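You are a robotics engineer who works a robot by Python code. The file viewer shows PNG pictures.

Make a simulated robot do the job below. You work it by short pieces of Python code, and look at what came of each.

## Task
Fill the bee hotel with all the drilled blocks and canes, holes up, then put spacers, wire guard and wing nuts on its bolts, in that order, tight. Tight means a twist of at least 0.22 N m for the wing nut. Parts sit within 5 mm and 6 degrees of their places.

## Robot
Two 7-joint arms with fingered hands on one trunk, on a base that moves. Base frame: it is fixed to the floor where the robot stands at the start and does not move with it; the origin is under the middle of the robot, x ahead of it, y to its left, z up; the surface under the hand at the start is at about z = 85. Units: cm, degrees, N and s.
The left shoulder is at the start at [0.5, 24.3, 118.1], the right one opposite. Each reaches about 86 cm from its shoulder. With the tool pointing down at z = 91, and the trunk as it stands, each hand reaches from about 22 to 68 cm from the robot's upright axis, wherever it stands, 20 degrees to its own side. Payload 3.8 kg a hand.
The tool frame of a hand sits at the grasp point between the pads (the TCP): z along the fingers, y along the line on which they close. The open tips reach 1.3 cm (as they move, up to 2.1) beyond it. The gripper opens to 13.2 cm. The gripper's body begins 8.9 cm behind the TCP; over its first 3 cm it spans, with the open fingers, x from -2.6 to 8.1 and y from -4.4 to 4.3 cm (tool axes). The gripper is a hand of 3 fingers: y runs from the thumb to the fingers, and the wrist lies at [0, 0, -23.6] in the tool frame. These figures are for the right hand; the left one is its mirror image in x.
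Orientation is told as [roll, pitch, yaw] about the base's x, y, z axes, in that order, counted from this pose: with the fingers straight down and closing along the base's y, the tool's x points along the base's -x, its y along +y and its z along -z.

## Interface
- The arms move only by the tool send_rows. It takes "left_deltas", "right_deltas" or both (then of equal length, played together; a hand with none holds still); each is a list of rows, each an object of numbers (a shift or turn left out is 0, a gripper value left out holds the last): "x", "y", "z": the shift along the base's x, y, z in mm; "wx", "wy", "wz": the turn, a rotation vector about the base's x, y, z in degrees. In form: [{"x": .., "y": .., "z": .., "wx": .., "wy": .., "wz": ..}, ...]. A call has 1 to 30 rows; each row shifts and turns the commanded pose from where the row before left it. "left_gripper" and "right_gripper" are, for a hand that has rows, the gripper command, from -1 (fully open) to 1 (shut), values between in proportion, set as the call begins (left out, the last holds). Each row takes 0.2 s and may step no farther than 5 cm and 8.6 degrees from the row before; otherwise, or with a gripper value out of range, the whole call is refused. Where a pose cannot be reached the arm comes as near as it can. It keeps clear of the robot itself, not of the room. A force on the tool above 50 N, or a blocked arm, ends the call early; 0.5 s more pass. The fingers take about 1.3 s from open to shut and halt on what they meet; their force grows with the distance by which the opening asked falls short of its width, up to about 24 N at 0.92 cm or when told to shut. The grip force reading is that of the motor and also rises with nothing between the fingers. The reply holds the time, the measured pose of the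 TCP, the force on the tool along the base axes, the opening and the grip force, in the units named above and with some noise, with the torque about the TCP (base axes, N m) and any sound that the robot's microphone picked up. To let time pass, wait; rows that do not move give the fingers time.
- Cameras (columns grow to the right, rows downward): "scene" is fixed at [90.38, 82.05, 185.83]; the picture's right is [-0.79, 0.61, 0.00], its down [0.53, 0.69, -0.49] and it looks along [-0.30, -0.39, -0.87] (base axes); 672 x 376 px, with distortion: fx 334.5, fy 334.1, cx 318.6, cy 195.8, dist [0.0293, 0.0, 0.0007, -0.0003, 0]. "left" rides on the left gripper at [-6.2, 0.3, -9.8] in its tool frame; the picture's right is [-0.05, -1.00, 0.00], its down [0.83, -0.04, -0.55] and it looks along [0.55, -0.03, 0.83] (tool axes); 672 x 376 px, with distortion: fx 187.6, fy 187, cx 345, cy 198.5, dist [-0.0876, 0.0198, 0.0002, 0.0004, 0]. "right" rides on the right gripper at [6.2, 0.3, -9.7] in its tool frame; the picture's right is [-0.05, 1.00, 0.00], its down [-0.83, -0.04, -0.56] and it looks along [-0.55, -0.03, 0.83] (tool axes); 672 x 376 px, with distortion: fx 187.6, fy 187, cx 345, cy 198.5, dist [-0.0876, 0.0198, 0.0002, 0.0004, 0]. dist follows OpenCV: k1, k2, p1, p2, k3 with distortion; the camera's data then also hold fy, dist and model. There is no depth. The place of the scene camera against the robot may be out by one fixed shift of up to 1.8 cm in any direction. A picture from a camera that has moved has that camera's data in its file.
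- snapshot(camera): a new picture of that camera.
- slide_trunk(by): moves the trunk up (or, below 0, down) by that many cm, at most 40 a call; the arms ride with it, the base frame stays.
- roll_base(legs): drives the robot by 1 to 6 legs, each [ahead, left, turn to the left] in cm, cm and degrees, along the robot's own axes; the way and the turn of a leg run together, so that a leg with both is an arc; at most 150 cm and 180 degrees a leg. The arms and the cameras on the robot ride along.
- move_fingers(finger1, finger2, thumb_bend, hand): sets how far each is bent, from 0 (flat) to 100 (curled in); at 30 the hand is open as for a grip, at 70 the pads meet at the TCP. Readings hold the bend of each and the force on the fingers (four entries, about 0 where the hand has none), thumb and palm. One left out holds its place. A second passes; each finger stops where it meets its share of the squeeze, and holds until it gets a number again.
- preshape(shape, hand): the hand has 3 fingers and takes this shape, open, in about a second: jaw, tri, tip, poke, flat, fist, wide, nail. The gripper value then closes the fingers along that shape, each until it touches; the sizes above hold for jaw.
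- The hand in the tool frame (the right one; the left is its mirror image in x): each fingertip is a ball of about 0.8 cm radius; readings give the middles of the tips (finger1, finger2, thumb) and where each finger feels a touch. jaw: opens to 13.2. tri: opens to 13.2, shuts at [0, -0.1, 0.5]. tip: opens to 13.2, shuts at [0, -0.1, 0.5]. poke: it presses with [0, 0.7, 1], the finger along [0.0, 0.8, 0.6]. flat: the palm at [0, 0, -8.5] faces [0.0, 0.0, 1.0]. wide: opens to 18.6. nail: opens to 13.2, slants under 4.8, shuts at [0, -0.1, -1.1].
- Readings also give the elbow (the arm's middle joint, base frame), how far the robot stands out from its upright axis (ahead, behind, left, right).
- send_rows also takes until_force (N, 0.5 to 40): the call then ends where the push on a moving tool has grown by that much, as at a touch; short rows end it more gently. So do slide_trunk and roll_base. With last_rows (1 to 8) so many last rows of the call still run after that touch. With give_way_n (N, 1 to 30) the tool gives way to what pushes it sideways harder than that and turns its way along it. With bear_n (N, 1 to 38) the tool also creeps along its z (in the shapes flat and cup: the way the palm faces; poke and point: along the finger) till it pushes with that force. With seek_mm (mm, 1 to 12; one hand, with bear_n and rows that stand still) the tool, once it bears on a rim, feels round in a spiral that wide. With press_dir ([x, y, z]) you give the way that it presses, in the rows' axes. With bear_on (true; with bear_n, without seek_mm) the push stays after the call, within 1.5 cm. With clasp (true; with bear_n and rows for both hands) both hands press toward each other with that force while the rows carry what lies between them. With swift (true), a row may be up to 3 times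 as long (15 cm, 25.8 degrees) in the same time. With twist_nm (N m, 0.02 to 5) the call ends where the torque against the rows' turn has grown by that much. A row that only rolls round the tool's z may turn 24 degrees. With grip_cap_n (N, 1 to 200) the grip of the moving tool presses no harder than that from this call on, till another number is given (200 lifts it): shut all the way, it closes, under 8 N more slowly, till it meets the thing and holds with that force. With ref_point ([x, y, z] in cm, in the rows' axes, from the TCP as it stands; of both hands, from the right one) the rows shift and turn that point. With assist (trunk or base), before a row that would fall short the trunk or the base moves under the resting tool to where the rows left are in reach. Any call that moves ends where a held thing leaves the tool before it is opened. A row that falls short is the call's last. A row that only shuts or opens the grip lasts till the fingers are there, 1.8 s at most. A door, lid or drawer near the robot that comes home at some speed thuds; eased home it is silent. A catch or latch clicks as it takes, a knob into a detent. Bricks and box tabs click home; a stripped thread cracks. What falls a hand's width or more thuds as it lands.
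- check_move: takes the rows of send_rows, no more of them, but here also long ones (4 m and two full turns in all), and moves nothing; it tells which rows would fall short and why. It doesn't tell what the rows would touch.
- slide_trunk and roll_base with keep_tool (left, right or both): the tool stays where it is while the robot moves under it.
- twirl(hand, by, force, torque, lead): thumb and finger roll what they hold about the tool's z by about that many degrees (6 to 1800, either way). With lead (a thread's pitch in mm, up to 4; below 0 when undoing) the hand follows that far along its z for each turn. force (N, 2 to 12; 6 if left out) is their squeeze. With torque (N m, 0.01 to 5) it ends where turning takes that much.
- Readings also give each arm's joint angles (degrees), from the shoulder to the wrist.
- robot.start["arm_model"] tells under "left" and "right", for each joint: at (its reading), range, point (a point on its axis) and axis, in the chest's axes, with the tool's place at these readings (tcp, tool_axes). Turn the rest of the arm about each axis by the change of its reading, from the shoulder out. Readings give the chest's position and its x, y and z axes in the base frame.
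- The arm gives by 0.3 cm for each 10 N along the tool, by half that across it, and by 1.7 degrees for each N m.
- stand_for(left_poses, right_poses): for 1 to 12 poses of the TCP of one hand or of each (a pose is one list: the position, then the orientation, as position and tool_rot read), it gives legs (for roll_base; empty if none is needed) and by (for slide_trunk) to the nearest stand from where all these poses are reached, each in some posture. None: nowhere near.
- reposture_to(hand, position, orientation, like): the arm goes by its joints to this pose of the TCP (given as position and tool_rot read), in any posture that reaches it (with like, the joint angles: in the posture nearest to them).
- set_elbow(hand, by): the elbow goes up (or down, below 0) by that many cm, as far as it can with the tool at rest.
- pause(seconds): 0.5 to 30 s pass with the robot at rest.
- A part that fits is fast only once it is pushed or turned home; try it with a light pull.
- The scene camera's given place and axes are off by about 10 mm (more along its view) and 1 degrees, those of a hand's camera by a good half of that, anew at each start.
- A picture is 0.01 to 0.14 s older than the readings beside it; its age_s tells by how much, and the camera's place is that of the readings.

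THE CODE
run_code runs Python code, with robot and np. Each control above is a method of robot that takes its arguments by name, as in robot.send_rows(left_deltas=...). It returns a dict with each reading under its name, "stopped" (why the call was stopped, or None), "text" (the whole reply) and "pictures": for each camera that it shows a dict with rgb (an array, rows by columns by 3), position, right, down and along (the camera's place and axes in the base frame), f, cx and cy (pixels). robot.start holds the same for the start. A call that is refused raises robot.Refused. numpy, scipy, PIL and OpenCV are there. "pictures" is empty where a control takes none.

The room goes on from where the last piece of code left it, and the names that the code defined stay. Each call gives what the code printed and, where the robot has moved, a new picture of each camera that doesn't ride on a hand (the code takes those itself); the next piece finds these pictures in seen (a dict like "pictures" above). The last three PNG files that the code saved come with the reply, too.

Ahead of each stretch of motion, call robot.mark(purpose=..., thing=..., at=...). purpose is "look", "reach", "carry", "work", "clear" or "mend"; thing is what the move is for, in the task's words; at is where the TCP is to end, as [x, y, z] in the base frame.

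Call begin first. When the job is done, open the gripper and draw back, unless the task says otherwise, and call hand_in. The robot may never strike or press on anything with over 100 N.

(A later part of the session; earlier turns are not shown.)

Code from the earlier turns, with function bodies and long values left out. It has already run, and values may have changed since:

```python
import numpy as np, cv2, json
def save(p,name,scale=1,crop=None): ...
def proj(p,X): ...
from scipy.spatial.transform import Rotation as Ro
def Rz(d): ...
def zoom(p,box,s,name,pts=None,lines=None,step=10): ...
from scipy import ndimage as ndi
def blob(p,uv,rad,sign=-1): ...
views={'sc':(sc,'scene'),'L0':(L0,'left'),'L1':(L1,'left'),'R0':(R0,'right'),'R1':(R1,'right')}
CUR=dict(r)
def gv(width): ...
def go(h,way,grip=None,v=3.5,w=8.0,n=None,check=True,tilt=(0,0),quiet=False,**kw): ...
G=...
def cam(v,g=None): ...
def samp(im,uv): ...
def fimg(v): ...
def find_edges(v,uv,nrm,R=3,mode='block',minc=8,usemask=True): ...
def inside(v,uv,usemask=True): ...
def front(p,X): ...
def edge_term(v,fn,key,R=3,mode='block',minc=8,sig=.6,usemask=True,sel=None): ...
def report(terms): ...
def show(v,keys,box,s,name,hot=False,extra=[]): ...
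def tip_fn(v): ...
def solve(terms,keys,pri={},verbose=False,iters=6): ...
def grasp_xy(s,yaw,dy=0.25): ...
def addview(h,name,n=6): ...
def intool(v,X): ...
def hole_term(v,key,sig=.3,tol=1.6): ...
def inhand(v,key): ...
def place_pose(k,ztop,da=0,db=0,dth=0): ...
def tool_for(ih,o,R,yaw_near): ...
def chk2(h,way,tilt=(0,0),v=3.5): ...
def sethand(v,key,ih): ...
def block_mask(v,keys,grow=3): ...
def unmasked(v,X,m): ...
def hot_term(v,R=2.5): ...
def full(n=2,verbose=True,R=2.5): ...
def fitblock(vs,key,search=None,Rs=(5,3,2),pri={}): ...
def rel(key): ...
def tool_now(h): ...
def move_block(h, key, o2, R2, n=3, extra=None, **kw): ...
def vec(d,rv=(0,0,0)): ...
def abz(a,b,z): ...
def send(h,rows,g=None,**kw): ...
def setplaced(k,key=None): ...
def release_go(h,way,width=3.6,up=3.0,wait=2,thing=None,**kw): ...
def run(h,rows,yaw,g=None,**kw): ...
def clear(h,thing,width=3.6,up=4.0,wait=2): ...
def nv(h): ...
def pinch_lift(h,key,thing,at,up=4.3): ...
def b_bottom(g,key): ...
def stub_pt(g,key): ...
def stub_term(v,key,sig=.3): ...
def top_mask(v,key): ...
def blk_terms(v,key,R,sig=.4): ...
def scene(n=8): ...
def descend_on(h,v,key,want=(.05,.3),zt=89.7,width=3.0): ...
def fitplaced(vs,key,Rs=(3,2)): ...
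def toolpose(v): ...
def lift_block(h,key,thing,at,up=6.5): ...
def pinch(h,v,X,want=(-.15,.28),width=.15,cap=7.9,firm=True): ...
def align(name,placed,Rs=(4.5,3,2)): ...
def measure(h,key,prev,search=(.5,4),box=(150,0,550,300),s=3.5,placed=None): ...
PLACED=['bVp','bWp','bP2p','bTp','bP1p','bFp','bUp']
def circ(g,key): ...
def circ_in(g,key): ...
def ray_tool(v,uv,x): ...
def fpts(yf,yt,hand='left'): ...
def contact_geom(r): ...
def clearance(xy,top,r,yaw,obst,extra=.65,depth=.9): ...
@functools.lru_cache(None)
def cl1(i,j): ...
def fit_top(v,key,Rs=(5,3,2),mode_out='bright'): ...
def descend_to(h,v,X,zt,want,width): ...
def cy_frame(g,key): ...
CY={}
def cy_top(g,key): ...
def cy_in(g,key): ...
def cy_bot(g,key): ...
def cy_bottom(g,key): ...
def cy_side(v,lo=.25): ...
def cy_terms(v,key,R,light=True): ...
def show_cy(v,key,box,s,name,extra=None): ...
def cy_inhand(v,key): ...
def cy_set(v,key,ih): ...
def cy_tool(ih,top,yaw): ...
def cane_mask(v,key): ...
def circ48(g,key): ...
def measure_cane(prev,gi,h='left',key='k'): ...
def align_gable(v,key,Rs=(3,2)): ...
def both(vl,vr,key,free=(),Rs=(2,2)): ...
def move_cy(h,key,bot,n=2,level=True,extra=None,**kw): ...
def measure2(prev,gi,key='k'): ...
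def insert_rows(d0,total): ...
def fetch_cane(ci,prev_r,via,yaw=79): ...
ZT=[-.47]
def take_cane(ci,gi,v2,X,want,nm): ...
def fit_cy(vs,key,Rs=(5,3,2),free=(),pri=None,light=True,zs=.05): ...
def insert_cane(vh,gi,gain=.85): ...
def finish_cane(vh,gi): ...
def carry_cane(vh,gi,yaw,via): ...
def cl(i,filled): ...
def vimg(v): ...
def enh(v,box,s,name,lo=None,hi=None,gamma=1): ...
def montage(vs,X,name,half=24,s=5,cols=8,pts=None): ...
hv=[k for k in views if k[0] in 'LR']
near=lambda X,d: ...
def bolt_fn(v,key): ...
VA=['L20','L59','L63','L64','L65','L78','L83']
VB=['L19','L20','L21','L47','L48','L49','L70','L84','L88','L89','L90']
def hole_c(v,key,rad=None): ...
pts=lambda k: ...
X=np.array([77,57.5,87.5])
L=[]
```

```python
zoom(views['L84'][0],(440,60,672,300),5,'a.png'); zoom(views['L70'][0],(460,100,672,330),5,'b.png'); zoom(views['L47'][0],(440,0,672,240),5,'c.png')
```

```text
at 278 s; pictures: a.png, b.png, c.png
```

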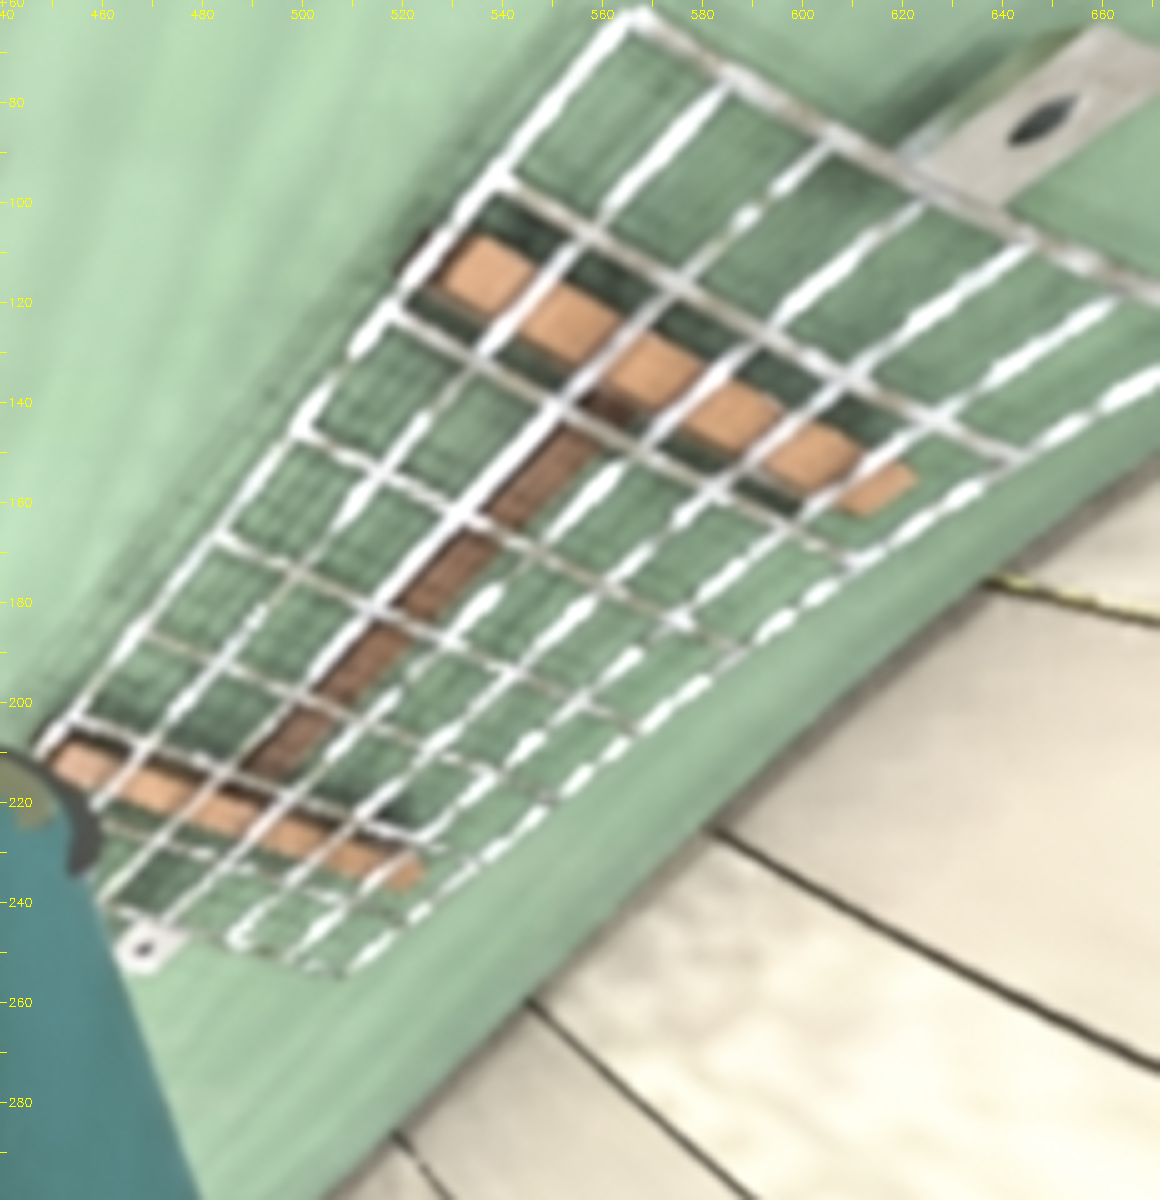

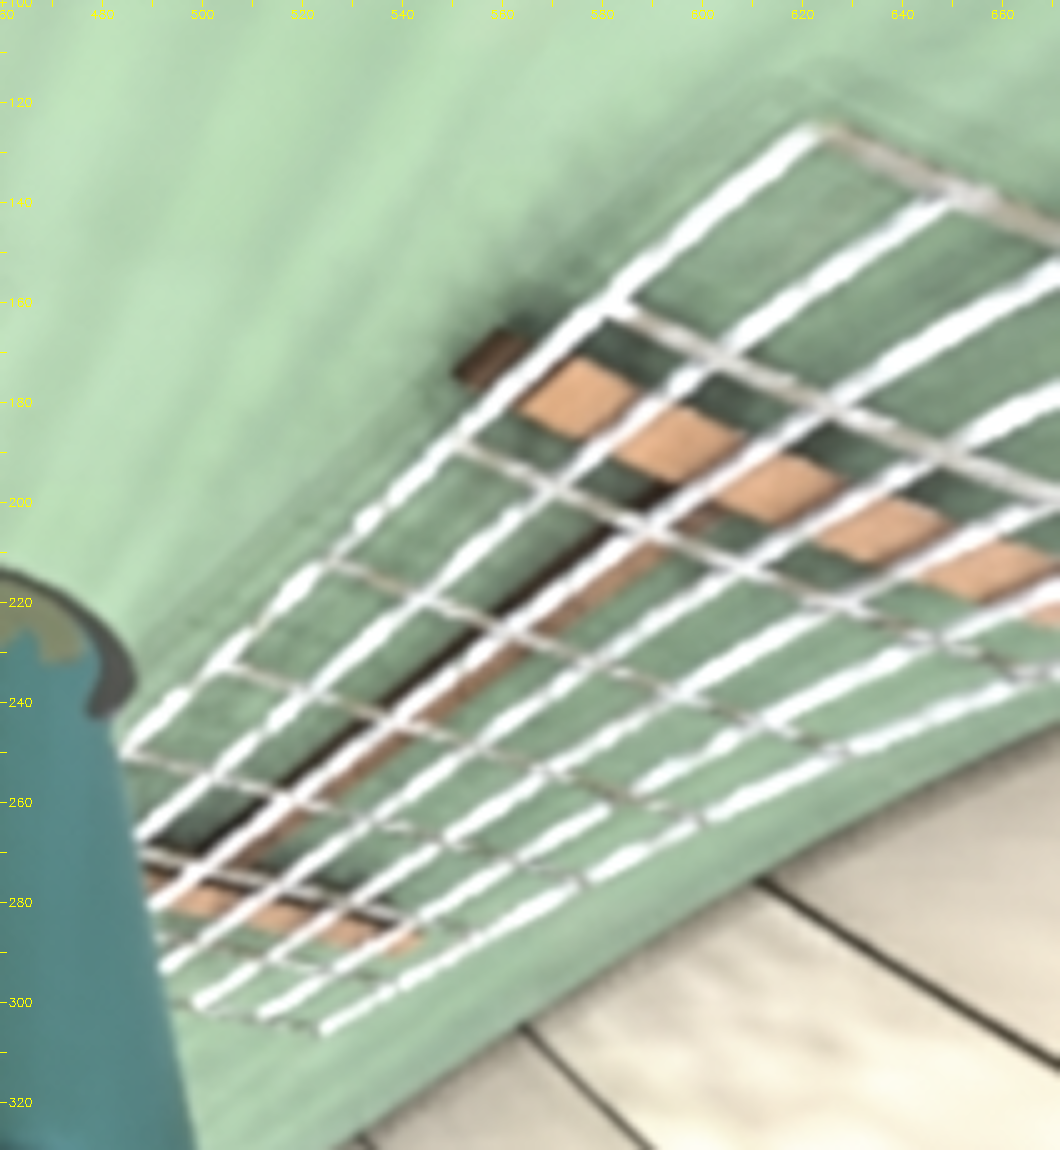

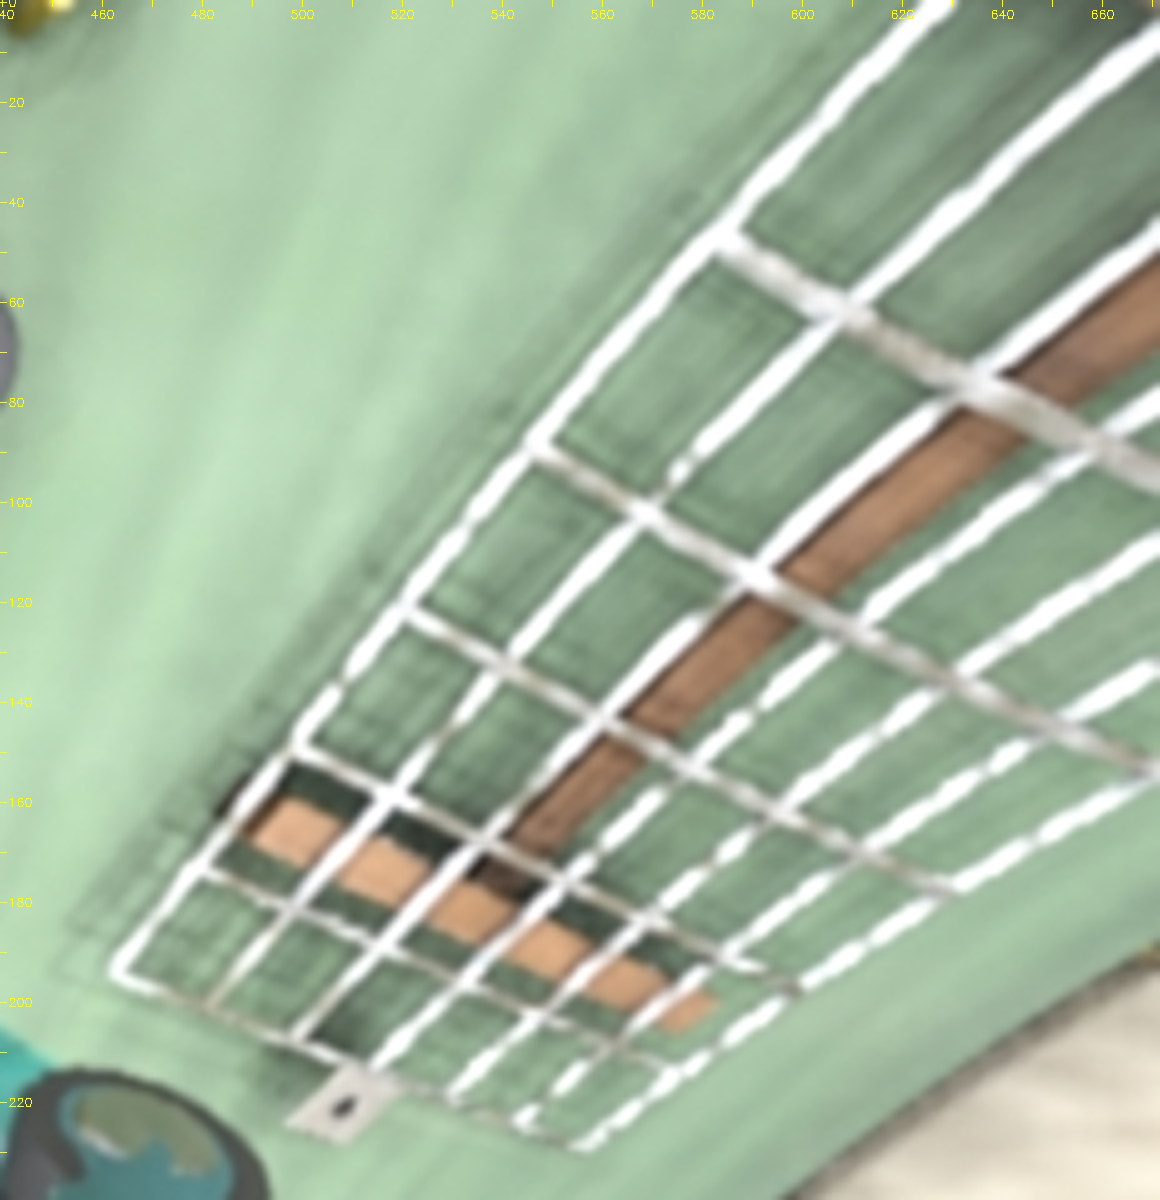

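```python
def gR(q): return Ro.from_rotvec(np.radians([q[4],q[5],0])).as_matrix()@Rz(q[3])
def g2w(g,uwz,key='gd'):
    q=g[key]; return q[:3]+np.atleast_2d(uwz)@gR(q).T
def gnode(g,ij,key='gd'):
    ij=np.atleast_2d(ij).astype(float); d=g['gdim']; return g2w(g,np.c_[(ij[:,0]-4)*d[0],(3-ij[:,1])*d[1],np.zeros(len(ij))],key)
G['gd']=np.array([77,57.5,87.5,61,0,0.]); G['gdim']=np.array([2.9,2.9])
CL={'L47':[((0,0),(463,194)),((0,6),(556,229)),((1,0),(480,173)),((2,0),(499,149)),((3,0),(521,122)),((4,0),(547,88)),((5,0),(585,47)),((1,6),(575,215)),((2,6),(599,197)),((3,6),(630,177))],
'L84':[((8,0),(567,63)),((7,0),(540,95)),((6,0),(517,122)),((5,0),(500,145)),((4,0),(483,167)),((3,0),(468,186)),((7,6),(644,151)),((6,6),(611,172)),((0,6),(508,255))],
'L70':[((8,0),(623,126)),((7,0),(582,161)),((6,0),(551,188)),((5,0),(526,212)),((0,6),(525,306))],'L19':[((0,0),(352,49))],'L1':[((0,0),(401.5,57.5))]}
def clk(v,L):
    ij=np.array([a for a,b in L]); return dict(v=v,fn=lambda g:gnode(g,ij),m=np.array([b for a,b in L],float)-.5,n=None,sig=1.,key='gd')
tt=[clk(v,L) for v,L in CL.items()]
solve(tt,['gd','gdim'],{'gd':(G['gd'].copy(),np.array([9,9,9,20,.3,.3]))},verbose=True,iters=12); report(tt)
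def wires(g,key='gd',per=2):
    IJ=[];T=[]
    for j in range(7):
        for i in range(8):
            for f in ((.5,) if per==1 else (.33,.67)): IJ.append((i+f,j)); T.append((1,0,0))
    for i in range(9):
        for j in range(6):
            for f in ((.5,) if per==1 else (.33,.67)): IJ.append((i,j+f)); T.append((0,1,0))
    return gnode(g,IJ,key),np.array(T,float)@gR(g[key]).T
def wire_term(v,R=2.5,key='gd',sig=.5,usemask=True,minc=10,sel=None):
    p=cam(v); X,Tg=wires(G,key); uv=proj(p,X); t=proj(p,X+.05*Tg)-uv; t/=np.linalg.norm(t,axis=1,keepdims=True); n=np.stack([-t[:,1],t[:,0]],1)
    ok=front(p,X)&inside(v,np.nan_to_num(uv),usemask); uv=np.nan_to_num(uv); n=np.nan_to_num(n)
    wpx=np.clip(np.abs(((proj(p,X+.15*np.cross(Tg,gR(G[key])[:,2]))-uv)*n).sum(1)),1,4); wpx=np.nan_to_num(wpx,nan=1)
    d=np.arange(-R,R+.01,.25); im=fimg(v); f=lambda off:(lambda c:c[...,2]*.6+c[...,0]*.4)(samp(im,uv[:,None]+n[:,None]*(d[None,:]+off[:,None])[...,None]))
    c0=(f(0*wpx)*2+f(.5*wpx)+f(-.5*wpx))/4; s=c0-.5*(f(wpx+1.3)+f(-wpx-1.3)); s2=c0-np.maximum(f(wpx+1.3),f(-wpx-1.3))
    i=np.clip(s.argmax(1),1,len(d)-2); r=np.arange(len(uv)); a,b,c=s[r,i-1],s[r,i],s[r,i+1]
    off=d[i]+.25*np.clip(.5*(a-c)/(a-2*b+c-1e-9),-1,1); ok&=(s2[r,i]>minc)&(b>=a)&(b>=c)
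    if sel is not None: ok&=sel
    m=uv+n*off[:,None]
    return dict(v=v,fn=lambda g:wires(g,key)[0][ok],m=m[ok],n=n[ok],sig=sig,key=key,ok=ok)
VG=['L1','L19','L21','L47','L49','L69','L70','L71','L82','L83','L84','L78','L29','L31']
for R in (2.5,2,1.5):
    tt=[wire_term(v,R) for v in VG]; solve(tt,['gd','gdim']+['v'+v for v in VG if int(v[1:])>46],{'gd':(G['gd'].copy(),np.array([9,9,9,20,.3,.3]))},verbose=['gd','gdim'])
report(tt)
nodes=[(i,j) for i in range(9) for j in range(7)]
tabs=lambda key='gd':g2w(G,[[-13.015,0,0],[13.015,0,0]],key)
show('L84',[],(440,60,672,300),5,'a.png',False,np.vstack([gnode(G,nodes),tabs()])); show('L47',[],(440,0,672,240),5,'b.png',False,np.vstack([gnode(G,nodes),tabs()]))
```

```text
gd [77.63 56.93 86.81 62.09 -0.04 -0.08] +- [0.1  0.06 0.07 0.15 0.19 0.24]
gdim [2.99 2.96] +- [0.01 0.03]
L47/gd/p n20 0.37; L84/gd/p n18 0.27; L70/gd/p n10 0.39; L19/gd/p n2 0.70; L1/gd/p n2 0.42
gd [77.61 56.86 86.85 61.94  0.1   0.07] +- [0.02 0.01 0.01 0.04 0.05 0.05]
gdim [2.99 3.  ] +- [0.   0.01]
gd [77.61 56.86 86.85 61.94  0.1   0.08] +- [0.02 0.01 0.01 0.04 0.05 0.05]
gdim [2.98 3.  ] +- [0.   0.01]
gd [77.61 56.86 86.85 61.94  0.1   0.09] +- [0.02 0.01 0.01 0.04 0.05 0.05]
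gdim [2.98 3.01] +- [0.   0.01]
L1/gd/e n44 0.08; L19/gd/e n12 0.13; L21/gd/e n6 0.07; L47/gd/e n129 0.17; L49/gd/e n152 0.16; L69/gd/e n145 0.13; L70/gd/e n137 0.17; L71/gd/e n163 0.18; L82/gd/e n159 0.15; L83/gd/e n125 0.16; L84/gd/e n190 0.14; L78/gd/e n120 0.15; L29/gd/e n82 0.16; L31/gd/e n98 0.24
at 278 s; pictures: a.png, b.png
```

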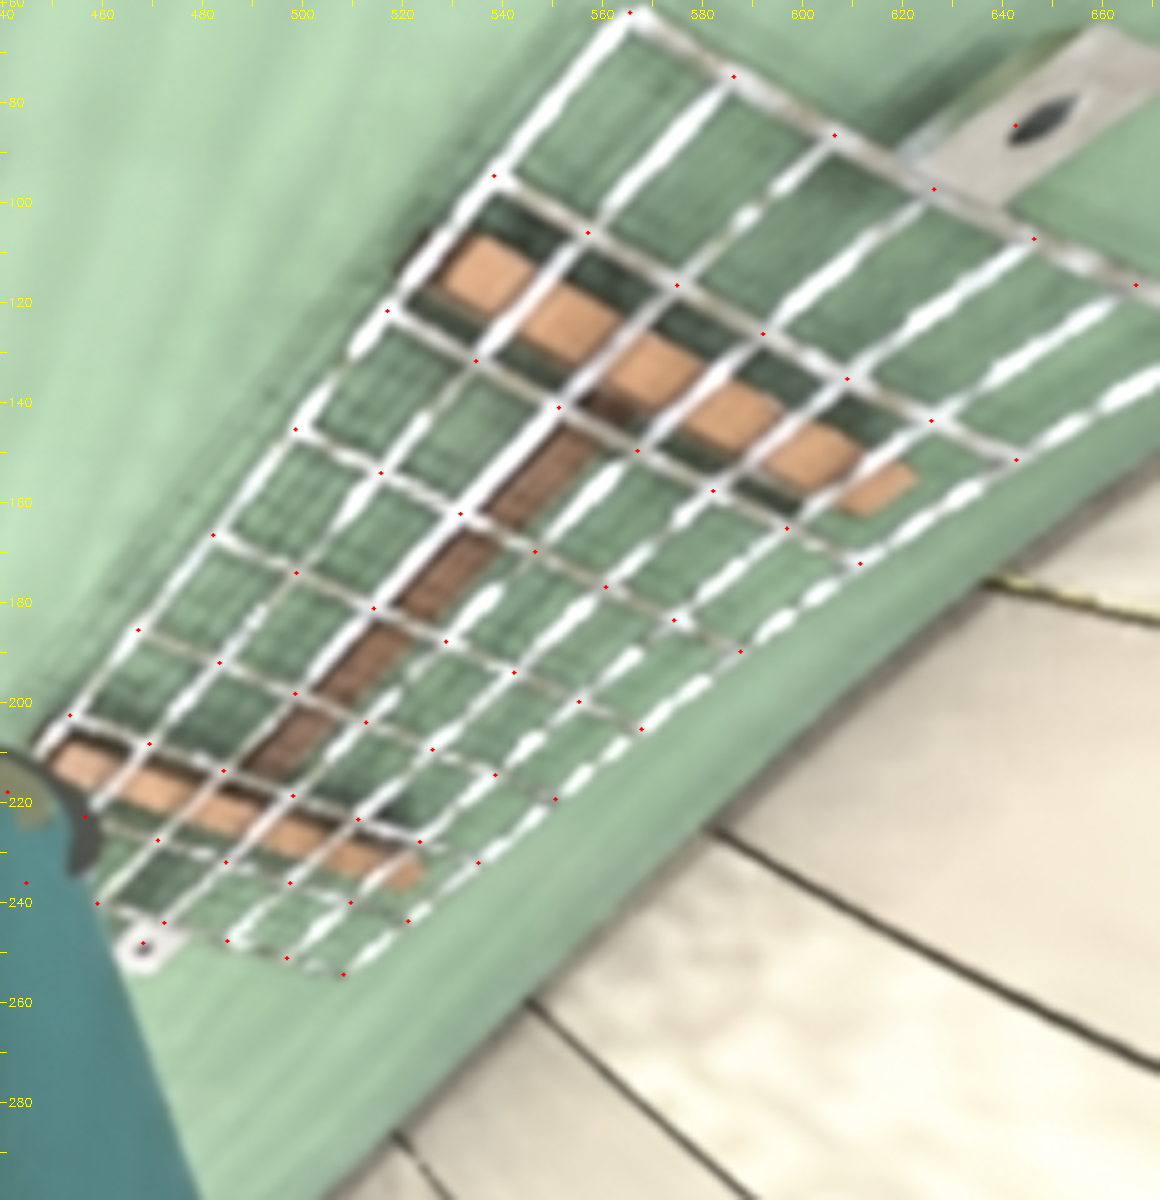

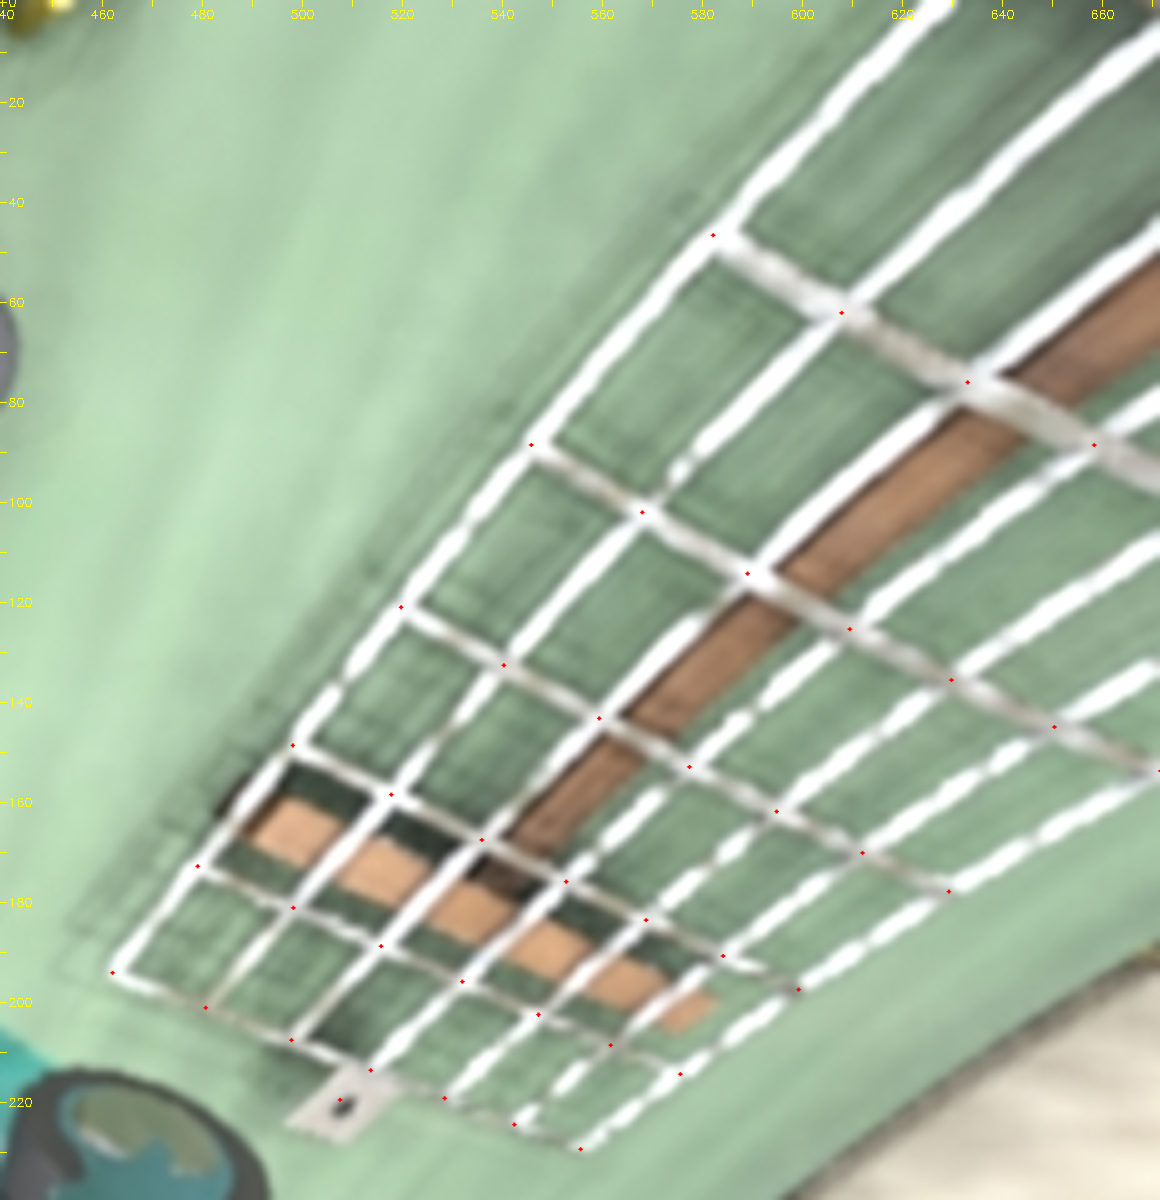

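```python
def fit_sp(v,key,Rs=(4,2.5,2)):
    k2=key+'x'; G[k2]=G[key].copy(); pr={k2:(G[key].copy(),np.array([1,1,.02,.02,.02]))}
    p=cam(v); uv=proj(p,G[k2][None,:3])[0]
    solve([hole_c(v,k2)],[k2],pr)
    for R in Rs[1:]:
        tt=[edge_term(v,circ_in,k2,R,'dark',8,.4,usemask=False),edge_term(v,circ,k2,R,'any',5,.9,usemask=False)]; solve(tt,[k2],pr)
    report(tt); return G[k2][:3]
want=(-.16,.23); yaw=-11
t=grasp_xy(G['sB'],yaw,want[1])
robot.mark(purpose='reach',thing='spacer',at=[t[0],t[1],89.65])
go('left',[[60.3,24,98,-42],[58.3,52,97,-17],[t[0],t[1],93.6,yaw]],grip=gv(4.4))
v=nv('left'); addview('left',v); X=fit_sp(v,'sB'); s=intool(v,X); print(v,'hover',s.round(2),(X-G['sB'][:3]).round(2))
show(v,[],(172,0,522,300),3,'a.png',False,np.vstack([circ(G,'sBx')[0],circ_in(G,'sBx')[0][::3]]))
```

```text
left t 281.2 stop: None pos [57.56, 63.31, 93.37] rot [0.1, 0.1, -10.8] F [-0.4, -0.3, 0.1] M [0.0, -0.02, 0.0] w 4.47 gf 0.0 q [55.5, 107.0, -64.8, 108.3, -78.4, 69.2, -74.2]
   >> left joints allow a turn about the tool's z of: [90.0, -240.0]
L100/sBx/e n48 0.10
L100 hover [-0.15  0.04  3.4 ] [-0.03  0.14  0.  ]
at 281 s; pictures: scene, a.png
```

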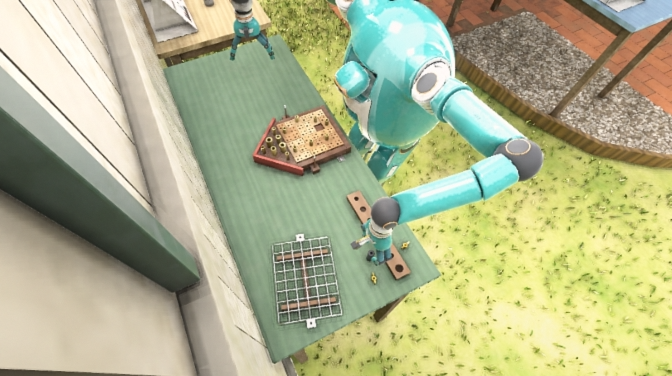

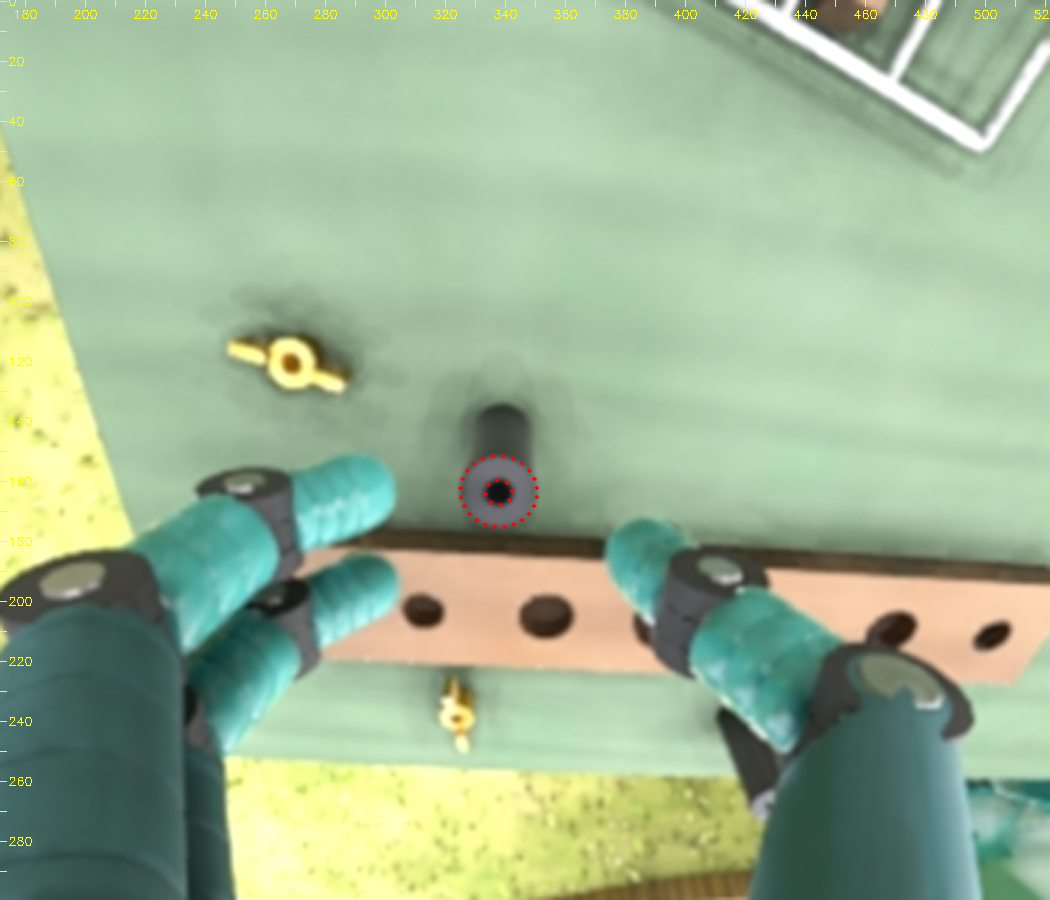

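```python
G['Ls']=np.array([5.1]); CY['s']=(.99,.35,'Ls')
def take_spacer(v,X,key,dest,want=(-.16,.23)):
    h='left'; s=intool(v,X); p,T=tool_now(h)
    v2=descend_to(h,v,X,p[2]-(s[2]+.5)+.08,want,3.7); X=fit_sp(v2,key); s=intool(v2,X); print('at grip',s.round(2))
    p,T=tool_now(h); d=T@np.array([s[0]-want[0],(s[1]-want[1])*.7,0]); d[2]=0
    assert np.linalg.norm(d)<.5
    rows=([vec(d)] if np.linalg.norm(d)>.08 else [])+[{}]*3
    send(h,rows,1,grip_cap_n=7.9); print(CUR['left_fingertips'],CUR['left_finger forces'])
    robot.mark(purpose='carry',thing='spacer',at=[dest[0],dest[1],91.6])
    send(h,[{}]+[vec([0,0,d]) for d in (.4,.8,1.4,2.0,2.0,1.4)],1,grip_cap_n=11); print(CUR['left_fingertips'],CUR['left_finger forces'])
    assert CUR['left_finger forces'][4]>3
    vh=nv(h); addview(h,vh); P_,T=toolpose(vh); ZT[0]=s[2]-.04; G['s']=np.r_[P_+T@[want[0]+.08,want[1],ZT[0]],0,0]
    fit_cy([vh],'s',Rs=(5,4,3,2),light=False); print(vh,'in hand',intool(vh,G['s'][:3]).round(2)); show_cy(vh,'s',(280,120,390,230),8,'b.png')
    return vh
vh=take_spacer(v,X,'sB',G['bR'])
```

```text
left t 282.5 stop: None pos [57.53, 63.02, 89.63] rot [0.1, 0.1, -10.8] F [-1.3, -0.5, -0.2] M [-0.03, -0.02, 0.03] w 3.69 gf 0.2 q [52.5, 103.8, -66.5, 107.8, -81.9, 64.7, -72.5]
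   >> left joints allow a turn about the tool's z of: [100.0, -240.0]
L101/sBx/e n47 0.16
at grip [-0.13  0.38 -0.61]
left t 283.7 stop: None pos [57.54, 63.25, 89.62] rot [0.1, 0.1, -10.8] F [-0.6, 0.2, 1.6] M [0.04, -0.02, 0.0] w 0.7 gf 3.5 q [52.5, 103.8, -66.5, 107.6, -81.8, 64.8, -72.7]
   >> left joints allow a turn about the tool's z of: [100.0, -240.0]
[[-1.16, 1.22, 0.64], [1.19, 1.21, 0.57], [0.02, -1.73, 0.47]] [1.5, 1.5, 0.0, 0.0, 2.6, 0.0]
left t 285.6 stop: None pos [57.38, 63.21, 97.65] rot [0.1, 0.1, -10.8] F [0.3, 1.0, 0.6] M [-0.01, 0.0, -0.02] w 1.0 gf 10.7 q [57.3, 109.4, -60.5, 108.7, -75.3, 74.9, -74.7]
   >> left joints allow a turn about the tool's z of: [90.0, -240.0]
[[-1.21, 1.09, 0.52], [1.14, 1.14, 0.54], [-0.06, -1.46, 0.41]] [4.8, 5.9, 0.0, 0.0, 9.6, 0.0]
s [57.38 63.14 98.06  1.03 -0.11] +- [0.02 0.01 0.04 0.16 0.2 ]
L102/top/e n23 0.36; L102/in/e n24 0.10; L102/bot/e n21 0.13; L102/side/e n18 0.62
L102 in hand [-0.06 -0.03 -0.52]
at 286 s; pictures: scene, b.png
```

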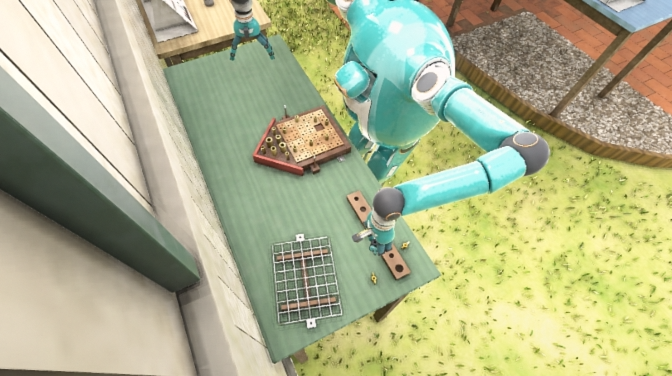

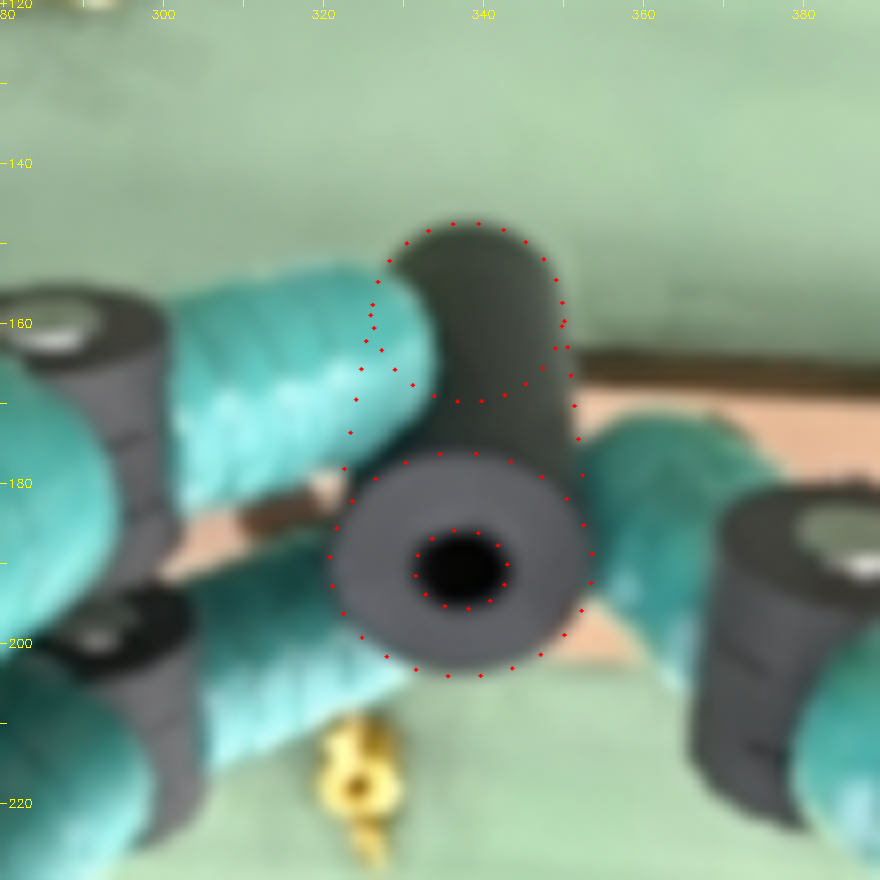

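```python
def sp_mask(v,key='s'):
    m=np.zeros((376,672),np.uint8); p=cam(v)
    cv2.fillConvexPoly(m,cv2.convexHull(np.round(proj(p,np.vstack([cy_top(G,key)[0],cy_bot(G,key)[0]]))).astype(np.int32)),1)
    return ndi.binary_dilation(m,iterations=3)
def shaft_term(v,bk,R=2.5,zs=None,m=None,sig=.4):
    # centre line of the bolt's plain shaft, from its two edges
    p=cam(v); b=G[bk]; zs=np.linspace(87.6,92.4,17) if zs is None else zs
    X=np.c_[np.tile(b[:2],(len(zs),1)),zs]; d=p['position']-b; n=np.array([-d[1],d[0],0]); n/=np.linalg.norm(n)
    uv=proj(p,X); t=proj(p,X+[0,0,.05])-uv; t/=np.linalg.norm(t,axis=1,keepdims=True); nn=np.c_[-t[:,1],t[:,0]]
    ms=[];ok=np.ones(len(zs),bool)
    for s_ in (-1,1):
        u2=proj(p,X+n*s_*.22); sg=np.sign(((u2-uv)*nn).sum(1))[:,None]; mm,o=find_edges(v,u2,nn*sg,R,'any',4,True); ms.append(mm); ok&=o
    if m is not None: ok&=unmasked(v,X,m)
    mid=(ms[0]+ms[1])/2
    return dict(v=v,fn=lambda g:np.c_[np.tile(g[bk][:2],(len(zs),1)),zs][ok],m=mid[ok],n=nn[ok],sig=sig,key='shaft',ok=ok)
def measure_sp(prev,bk,h='left',key='s'):
    ih=cy_inhand(prev,key); v=nv(h); addview(h,v); cy_set(v,key,ih)
    fit_cy([v],key,Rs=(3,2),light=False); ih=cy_inhand(v,key)
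    for R in (4.5,3,2):
        tt=[hot_term(v,R)]+[hole_term(v,k,.8,R) for k in PLACED]
        solve(tt,['v'+v],verbose=(R==2))
    report(tt); cy_set(v,key,ih)
    ts=shaft_term(v,bk,2,m=sp_mask(v)); 
    if len(ts['m']): print('shaft resid px',(((proj(cam(v),ts['fn'](G))-ts['m'])*ts['n']).sum(1)).round(1))
    b=cy_bottom(G,key); print(v,'in hand',intool(v,G[key][:3]).round(2),'| bottom - tip',(b-G[bk]).round(2),'tilt',G[key][3:].round(1))
    ax=np.array([G[bk]-[0,0,z] for z in np.linspace(0,6.8,9)])
    show_cy(v,key,(270,90,410,230),7,'a.png',ax); return v
w_,tl=cy_tool(cy_inhand(vh,'s'),[G['bR'][0],G['bR'][1]+.1,G['bR'][2]+5.1+.55],-11); print(np.round(w_,2),np.round(tl,1))
go('left',[[56,50,101.5,-11],[52.5,22,102.5,-11],[w_[0]+.3,w_[1]+1.5,w_[2]+2.2,-11],w_],tilt=tl)
vh=measure_sp(vh,'bR')
vr=nv('right'); addview('right',vr); align(vr,PLACED)
u=proj(cam(vr),G['bR'][None])[0]; show_cy(vr,'s',(int(u[0])-45,int(u[1])-45,int(u[0])+45,int(u[1])+45),10,'b.png',np.array([G['bR']-[0,0,z] for z in np.linspace(0,6.8,9)]))
```

```text
[ 46.65   0.75  98.92 -11.  ] [-0.9  0.3]
left t 289.8 stop: None pos [46.86, 0.47, 98.93] rot [-1.0, -0.2, -10.8] F [0.7, -0.1, -0.5] M [0.01, 0.01, -0.02] w 1.07 gf 11.4 q [101.4, 13.5, -71.2, 87.6, -87.7, 90.7, 4.3]
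   >> left joints allow a turn about the tool's z of: [170.0, -170.0]
s [46.89  0.63 99.42 -1.14 -0.83] +- [0.02 0.01 0.04 0.15 0.22]
L103/top/e n24 0.52; L103/in/e n23 0.13; L103/bot/e n19 0.27; L103/side/e n20 0.27
vL103 [ 0.07 -0.05  0.02  0.02  0.12 -0.03] +- [0.07 0.07 0.06 0.03 0.04 0.03]
L103/hot/e n68 0.78; L103/bVp/p n2 0.02; L103/bWp/p n2 0.29; L103/bP2p/p n22 0.36; L103/bTp/p n22 0.21; L103/bP1p/p n34 0.38; L103/bFp/p n32 0.18; L103/bUp/p n32 0.13
shaft resid px [ 0.2 -0.9 -1.1]
L103 in hand [-0.1  -0.03 -0.63] | bottom - tip [ 0.16 -0.1   0.63] tilt [-1.2 -0.8]
vR104 [-0.04 -0.03  0.    0.05  0.01  0.02] +- [0.08 0.08 0.09 0.06 0.06 0.07]
R104/hot/e n35 0.42; R104/bVp/p n2 0.09; R104/bWp/p n10 0.10; R104/bTp/p n14 0.24; R104/bP1p/p n8 0.18; R104/bFp/p n2 0.22; R104/bUp/p n4 0.05
at 290 s; pictures: scene, a.png, b.png
```

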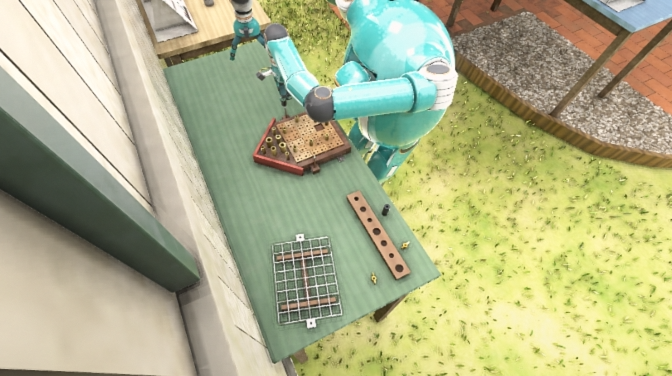

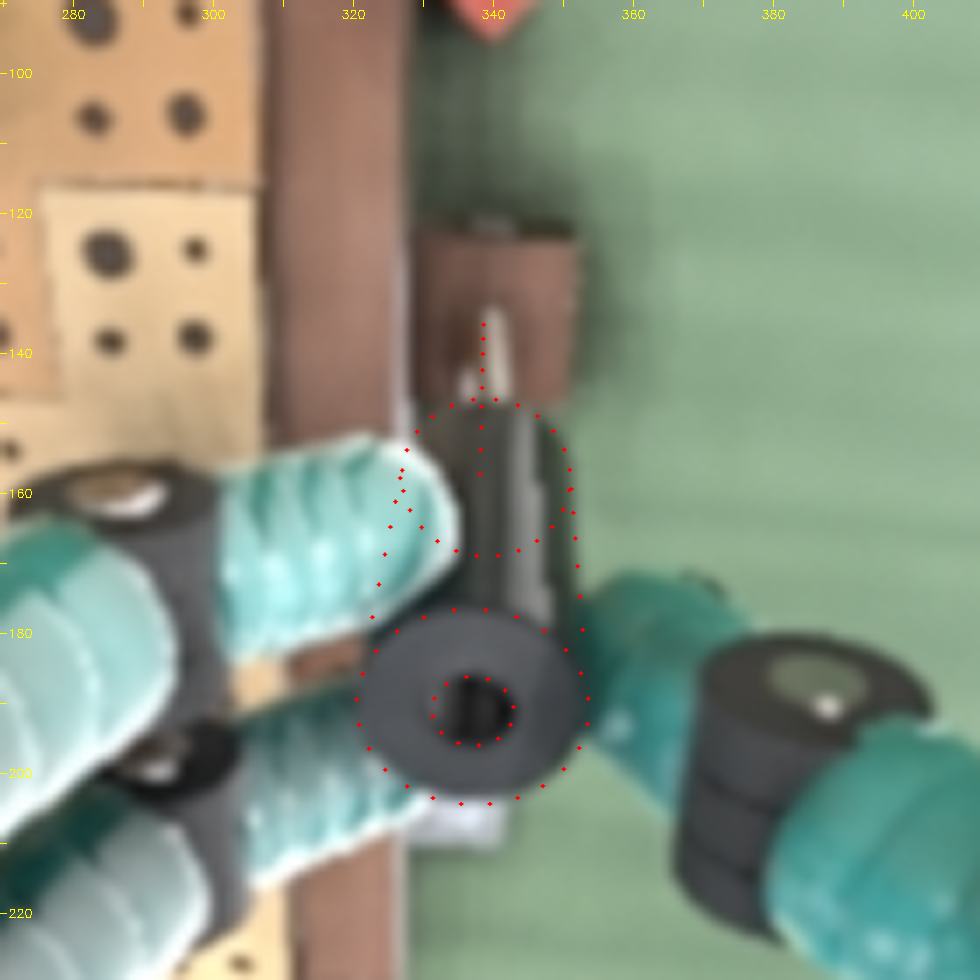

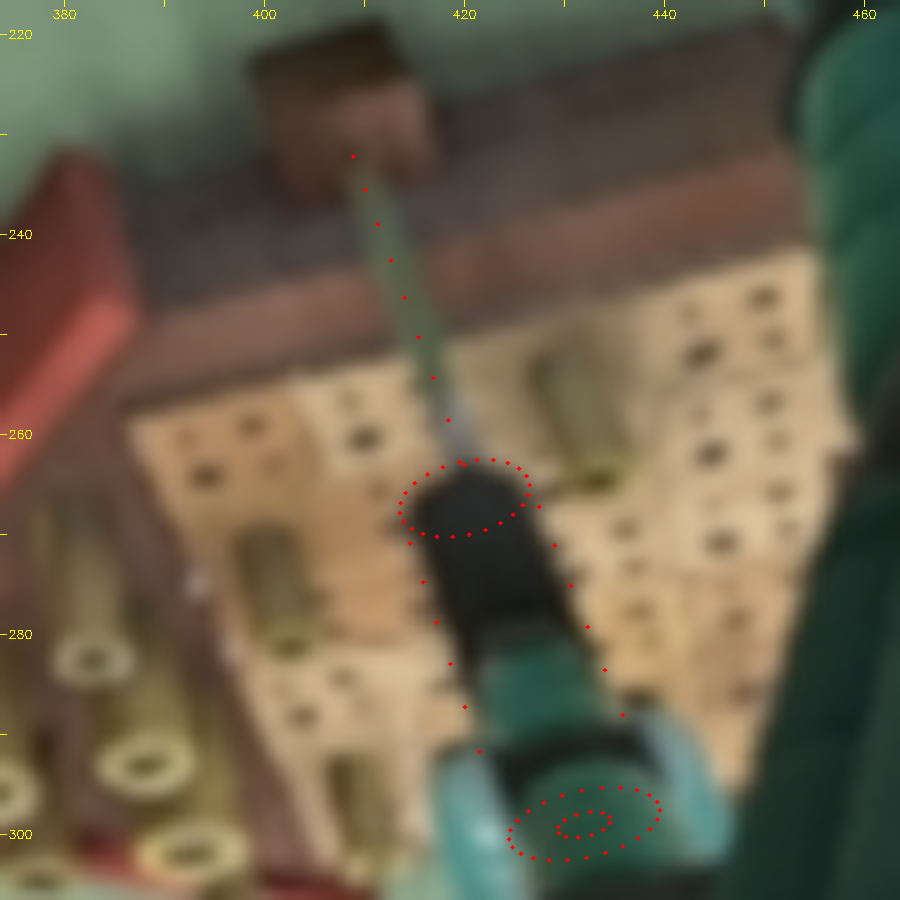

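```python
ih=cy_inhand(vh,'s')
rows=insert_rows([-.1,.04],7.43+.15)
print(len(rows))
r=send('left',rows,until_force=3.5)
v=nv('left'); addview('left',v); cy_set(v,'s',ih); print('top by tool pose',G['s'][:3].round(2))
ax=np.array([G['bR']-[0,0,z] for z in np.linspace(0,6.8,9)])
show_cy(v,'s',(270,110,410,250),7,'a.png',ax)
vr=nv('right'); addview('right',vr); u=proj(cam(vr),G['bR'][None]-[0,0,3])[0]; show_cy(vr,'s',(int(u[0])-45,int(u[1])-45,int(u[0])+45,int(u[1])+45),9,'b.png',ax)
```

```text
20
left t 294.3 stop: None pos [46.72, 0.73, 91.42] rot [-1.1, -0.1, -10.7] F [0.5, -1.4, 2.3] M [-0.01, 0.02, -0.03] w 1.14 gf 11.1 q [95.2, 11.4, -77.3, 87.4, -94.0, 84.7, 4.4]
   >> left joints allow a turn about the tool's z of: [170.0, -170.0]
top by tool pose [46.7   0.79 92.01]
at 294 s; pictures: scene, a.png, b.png
```

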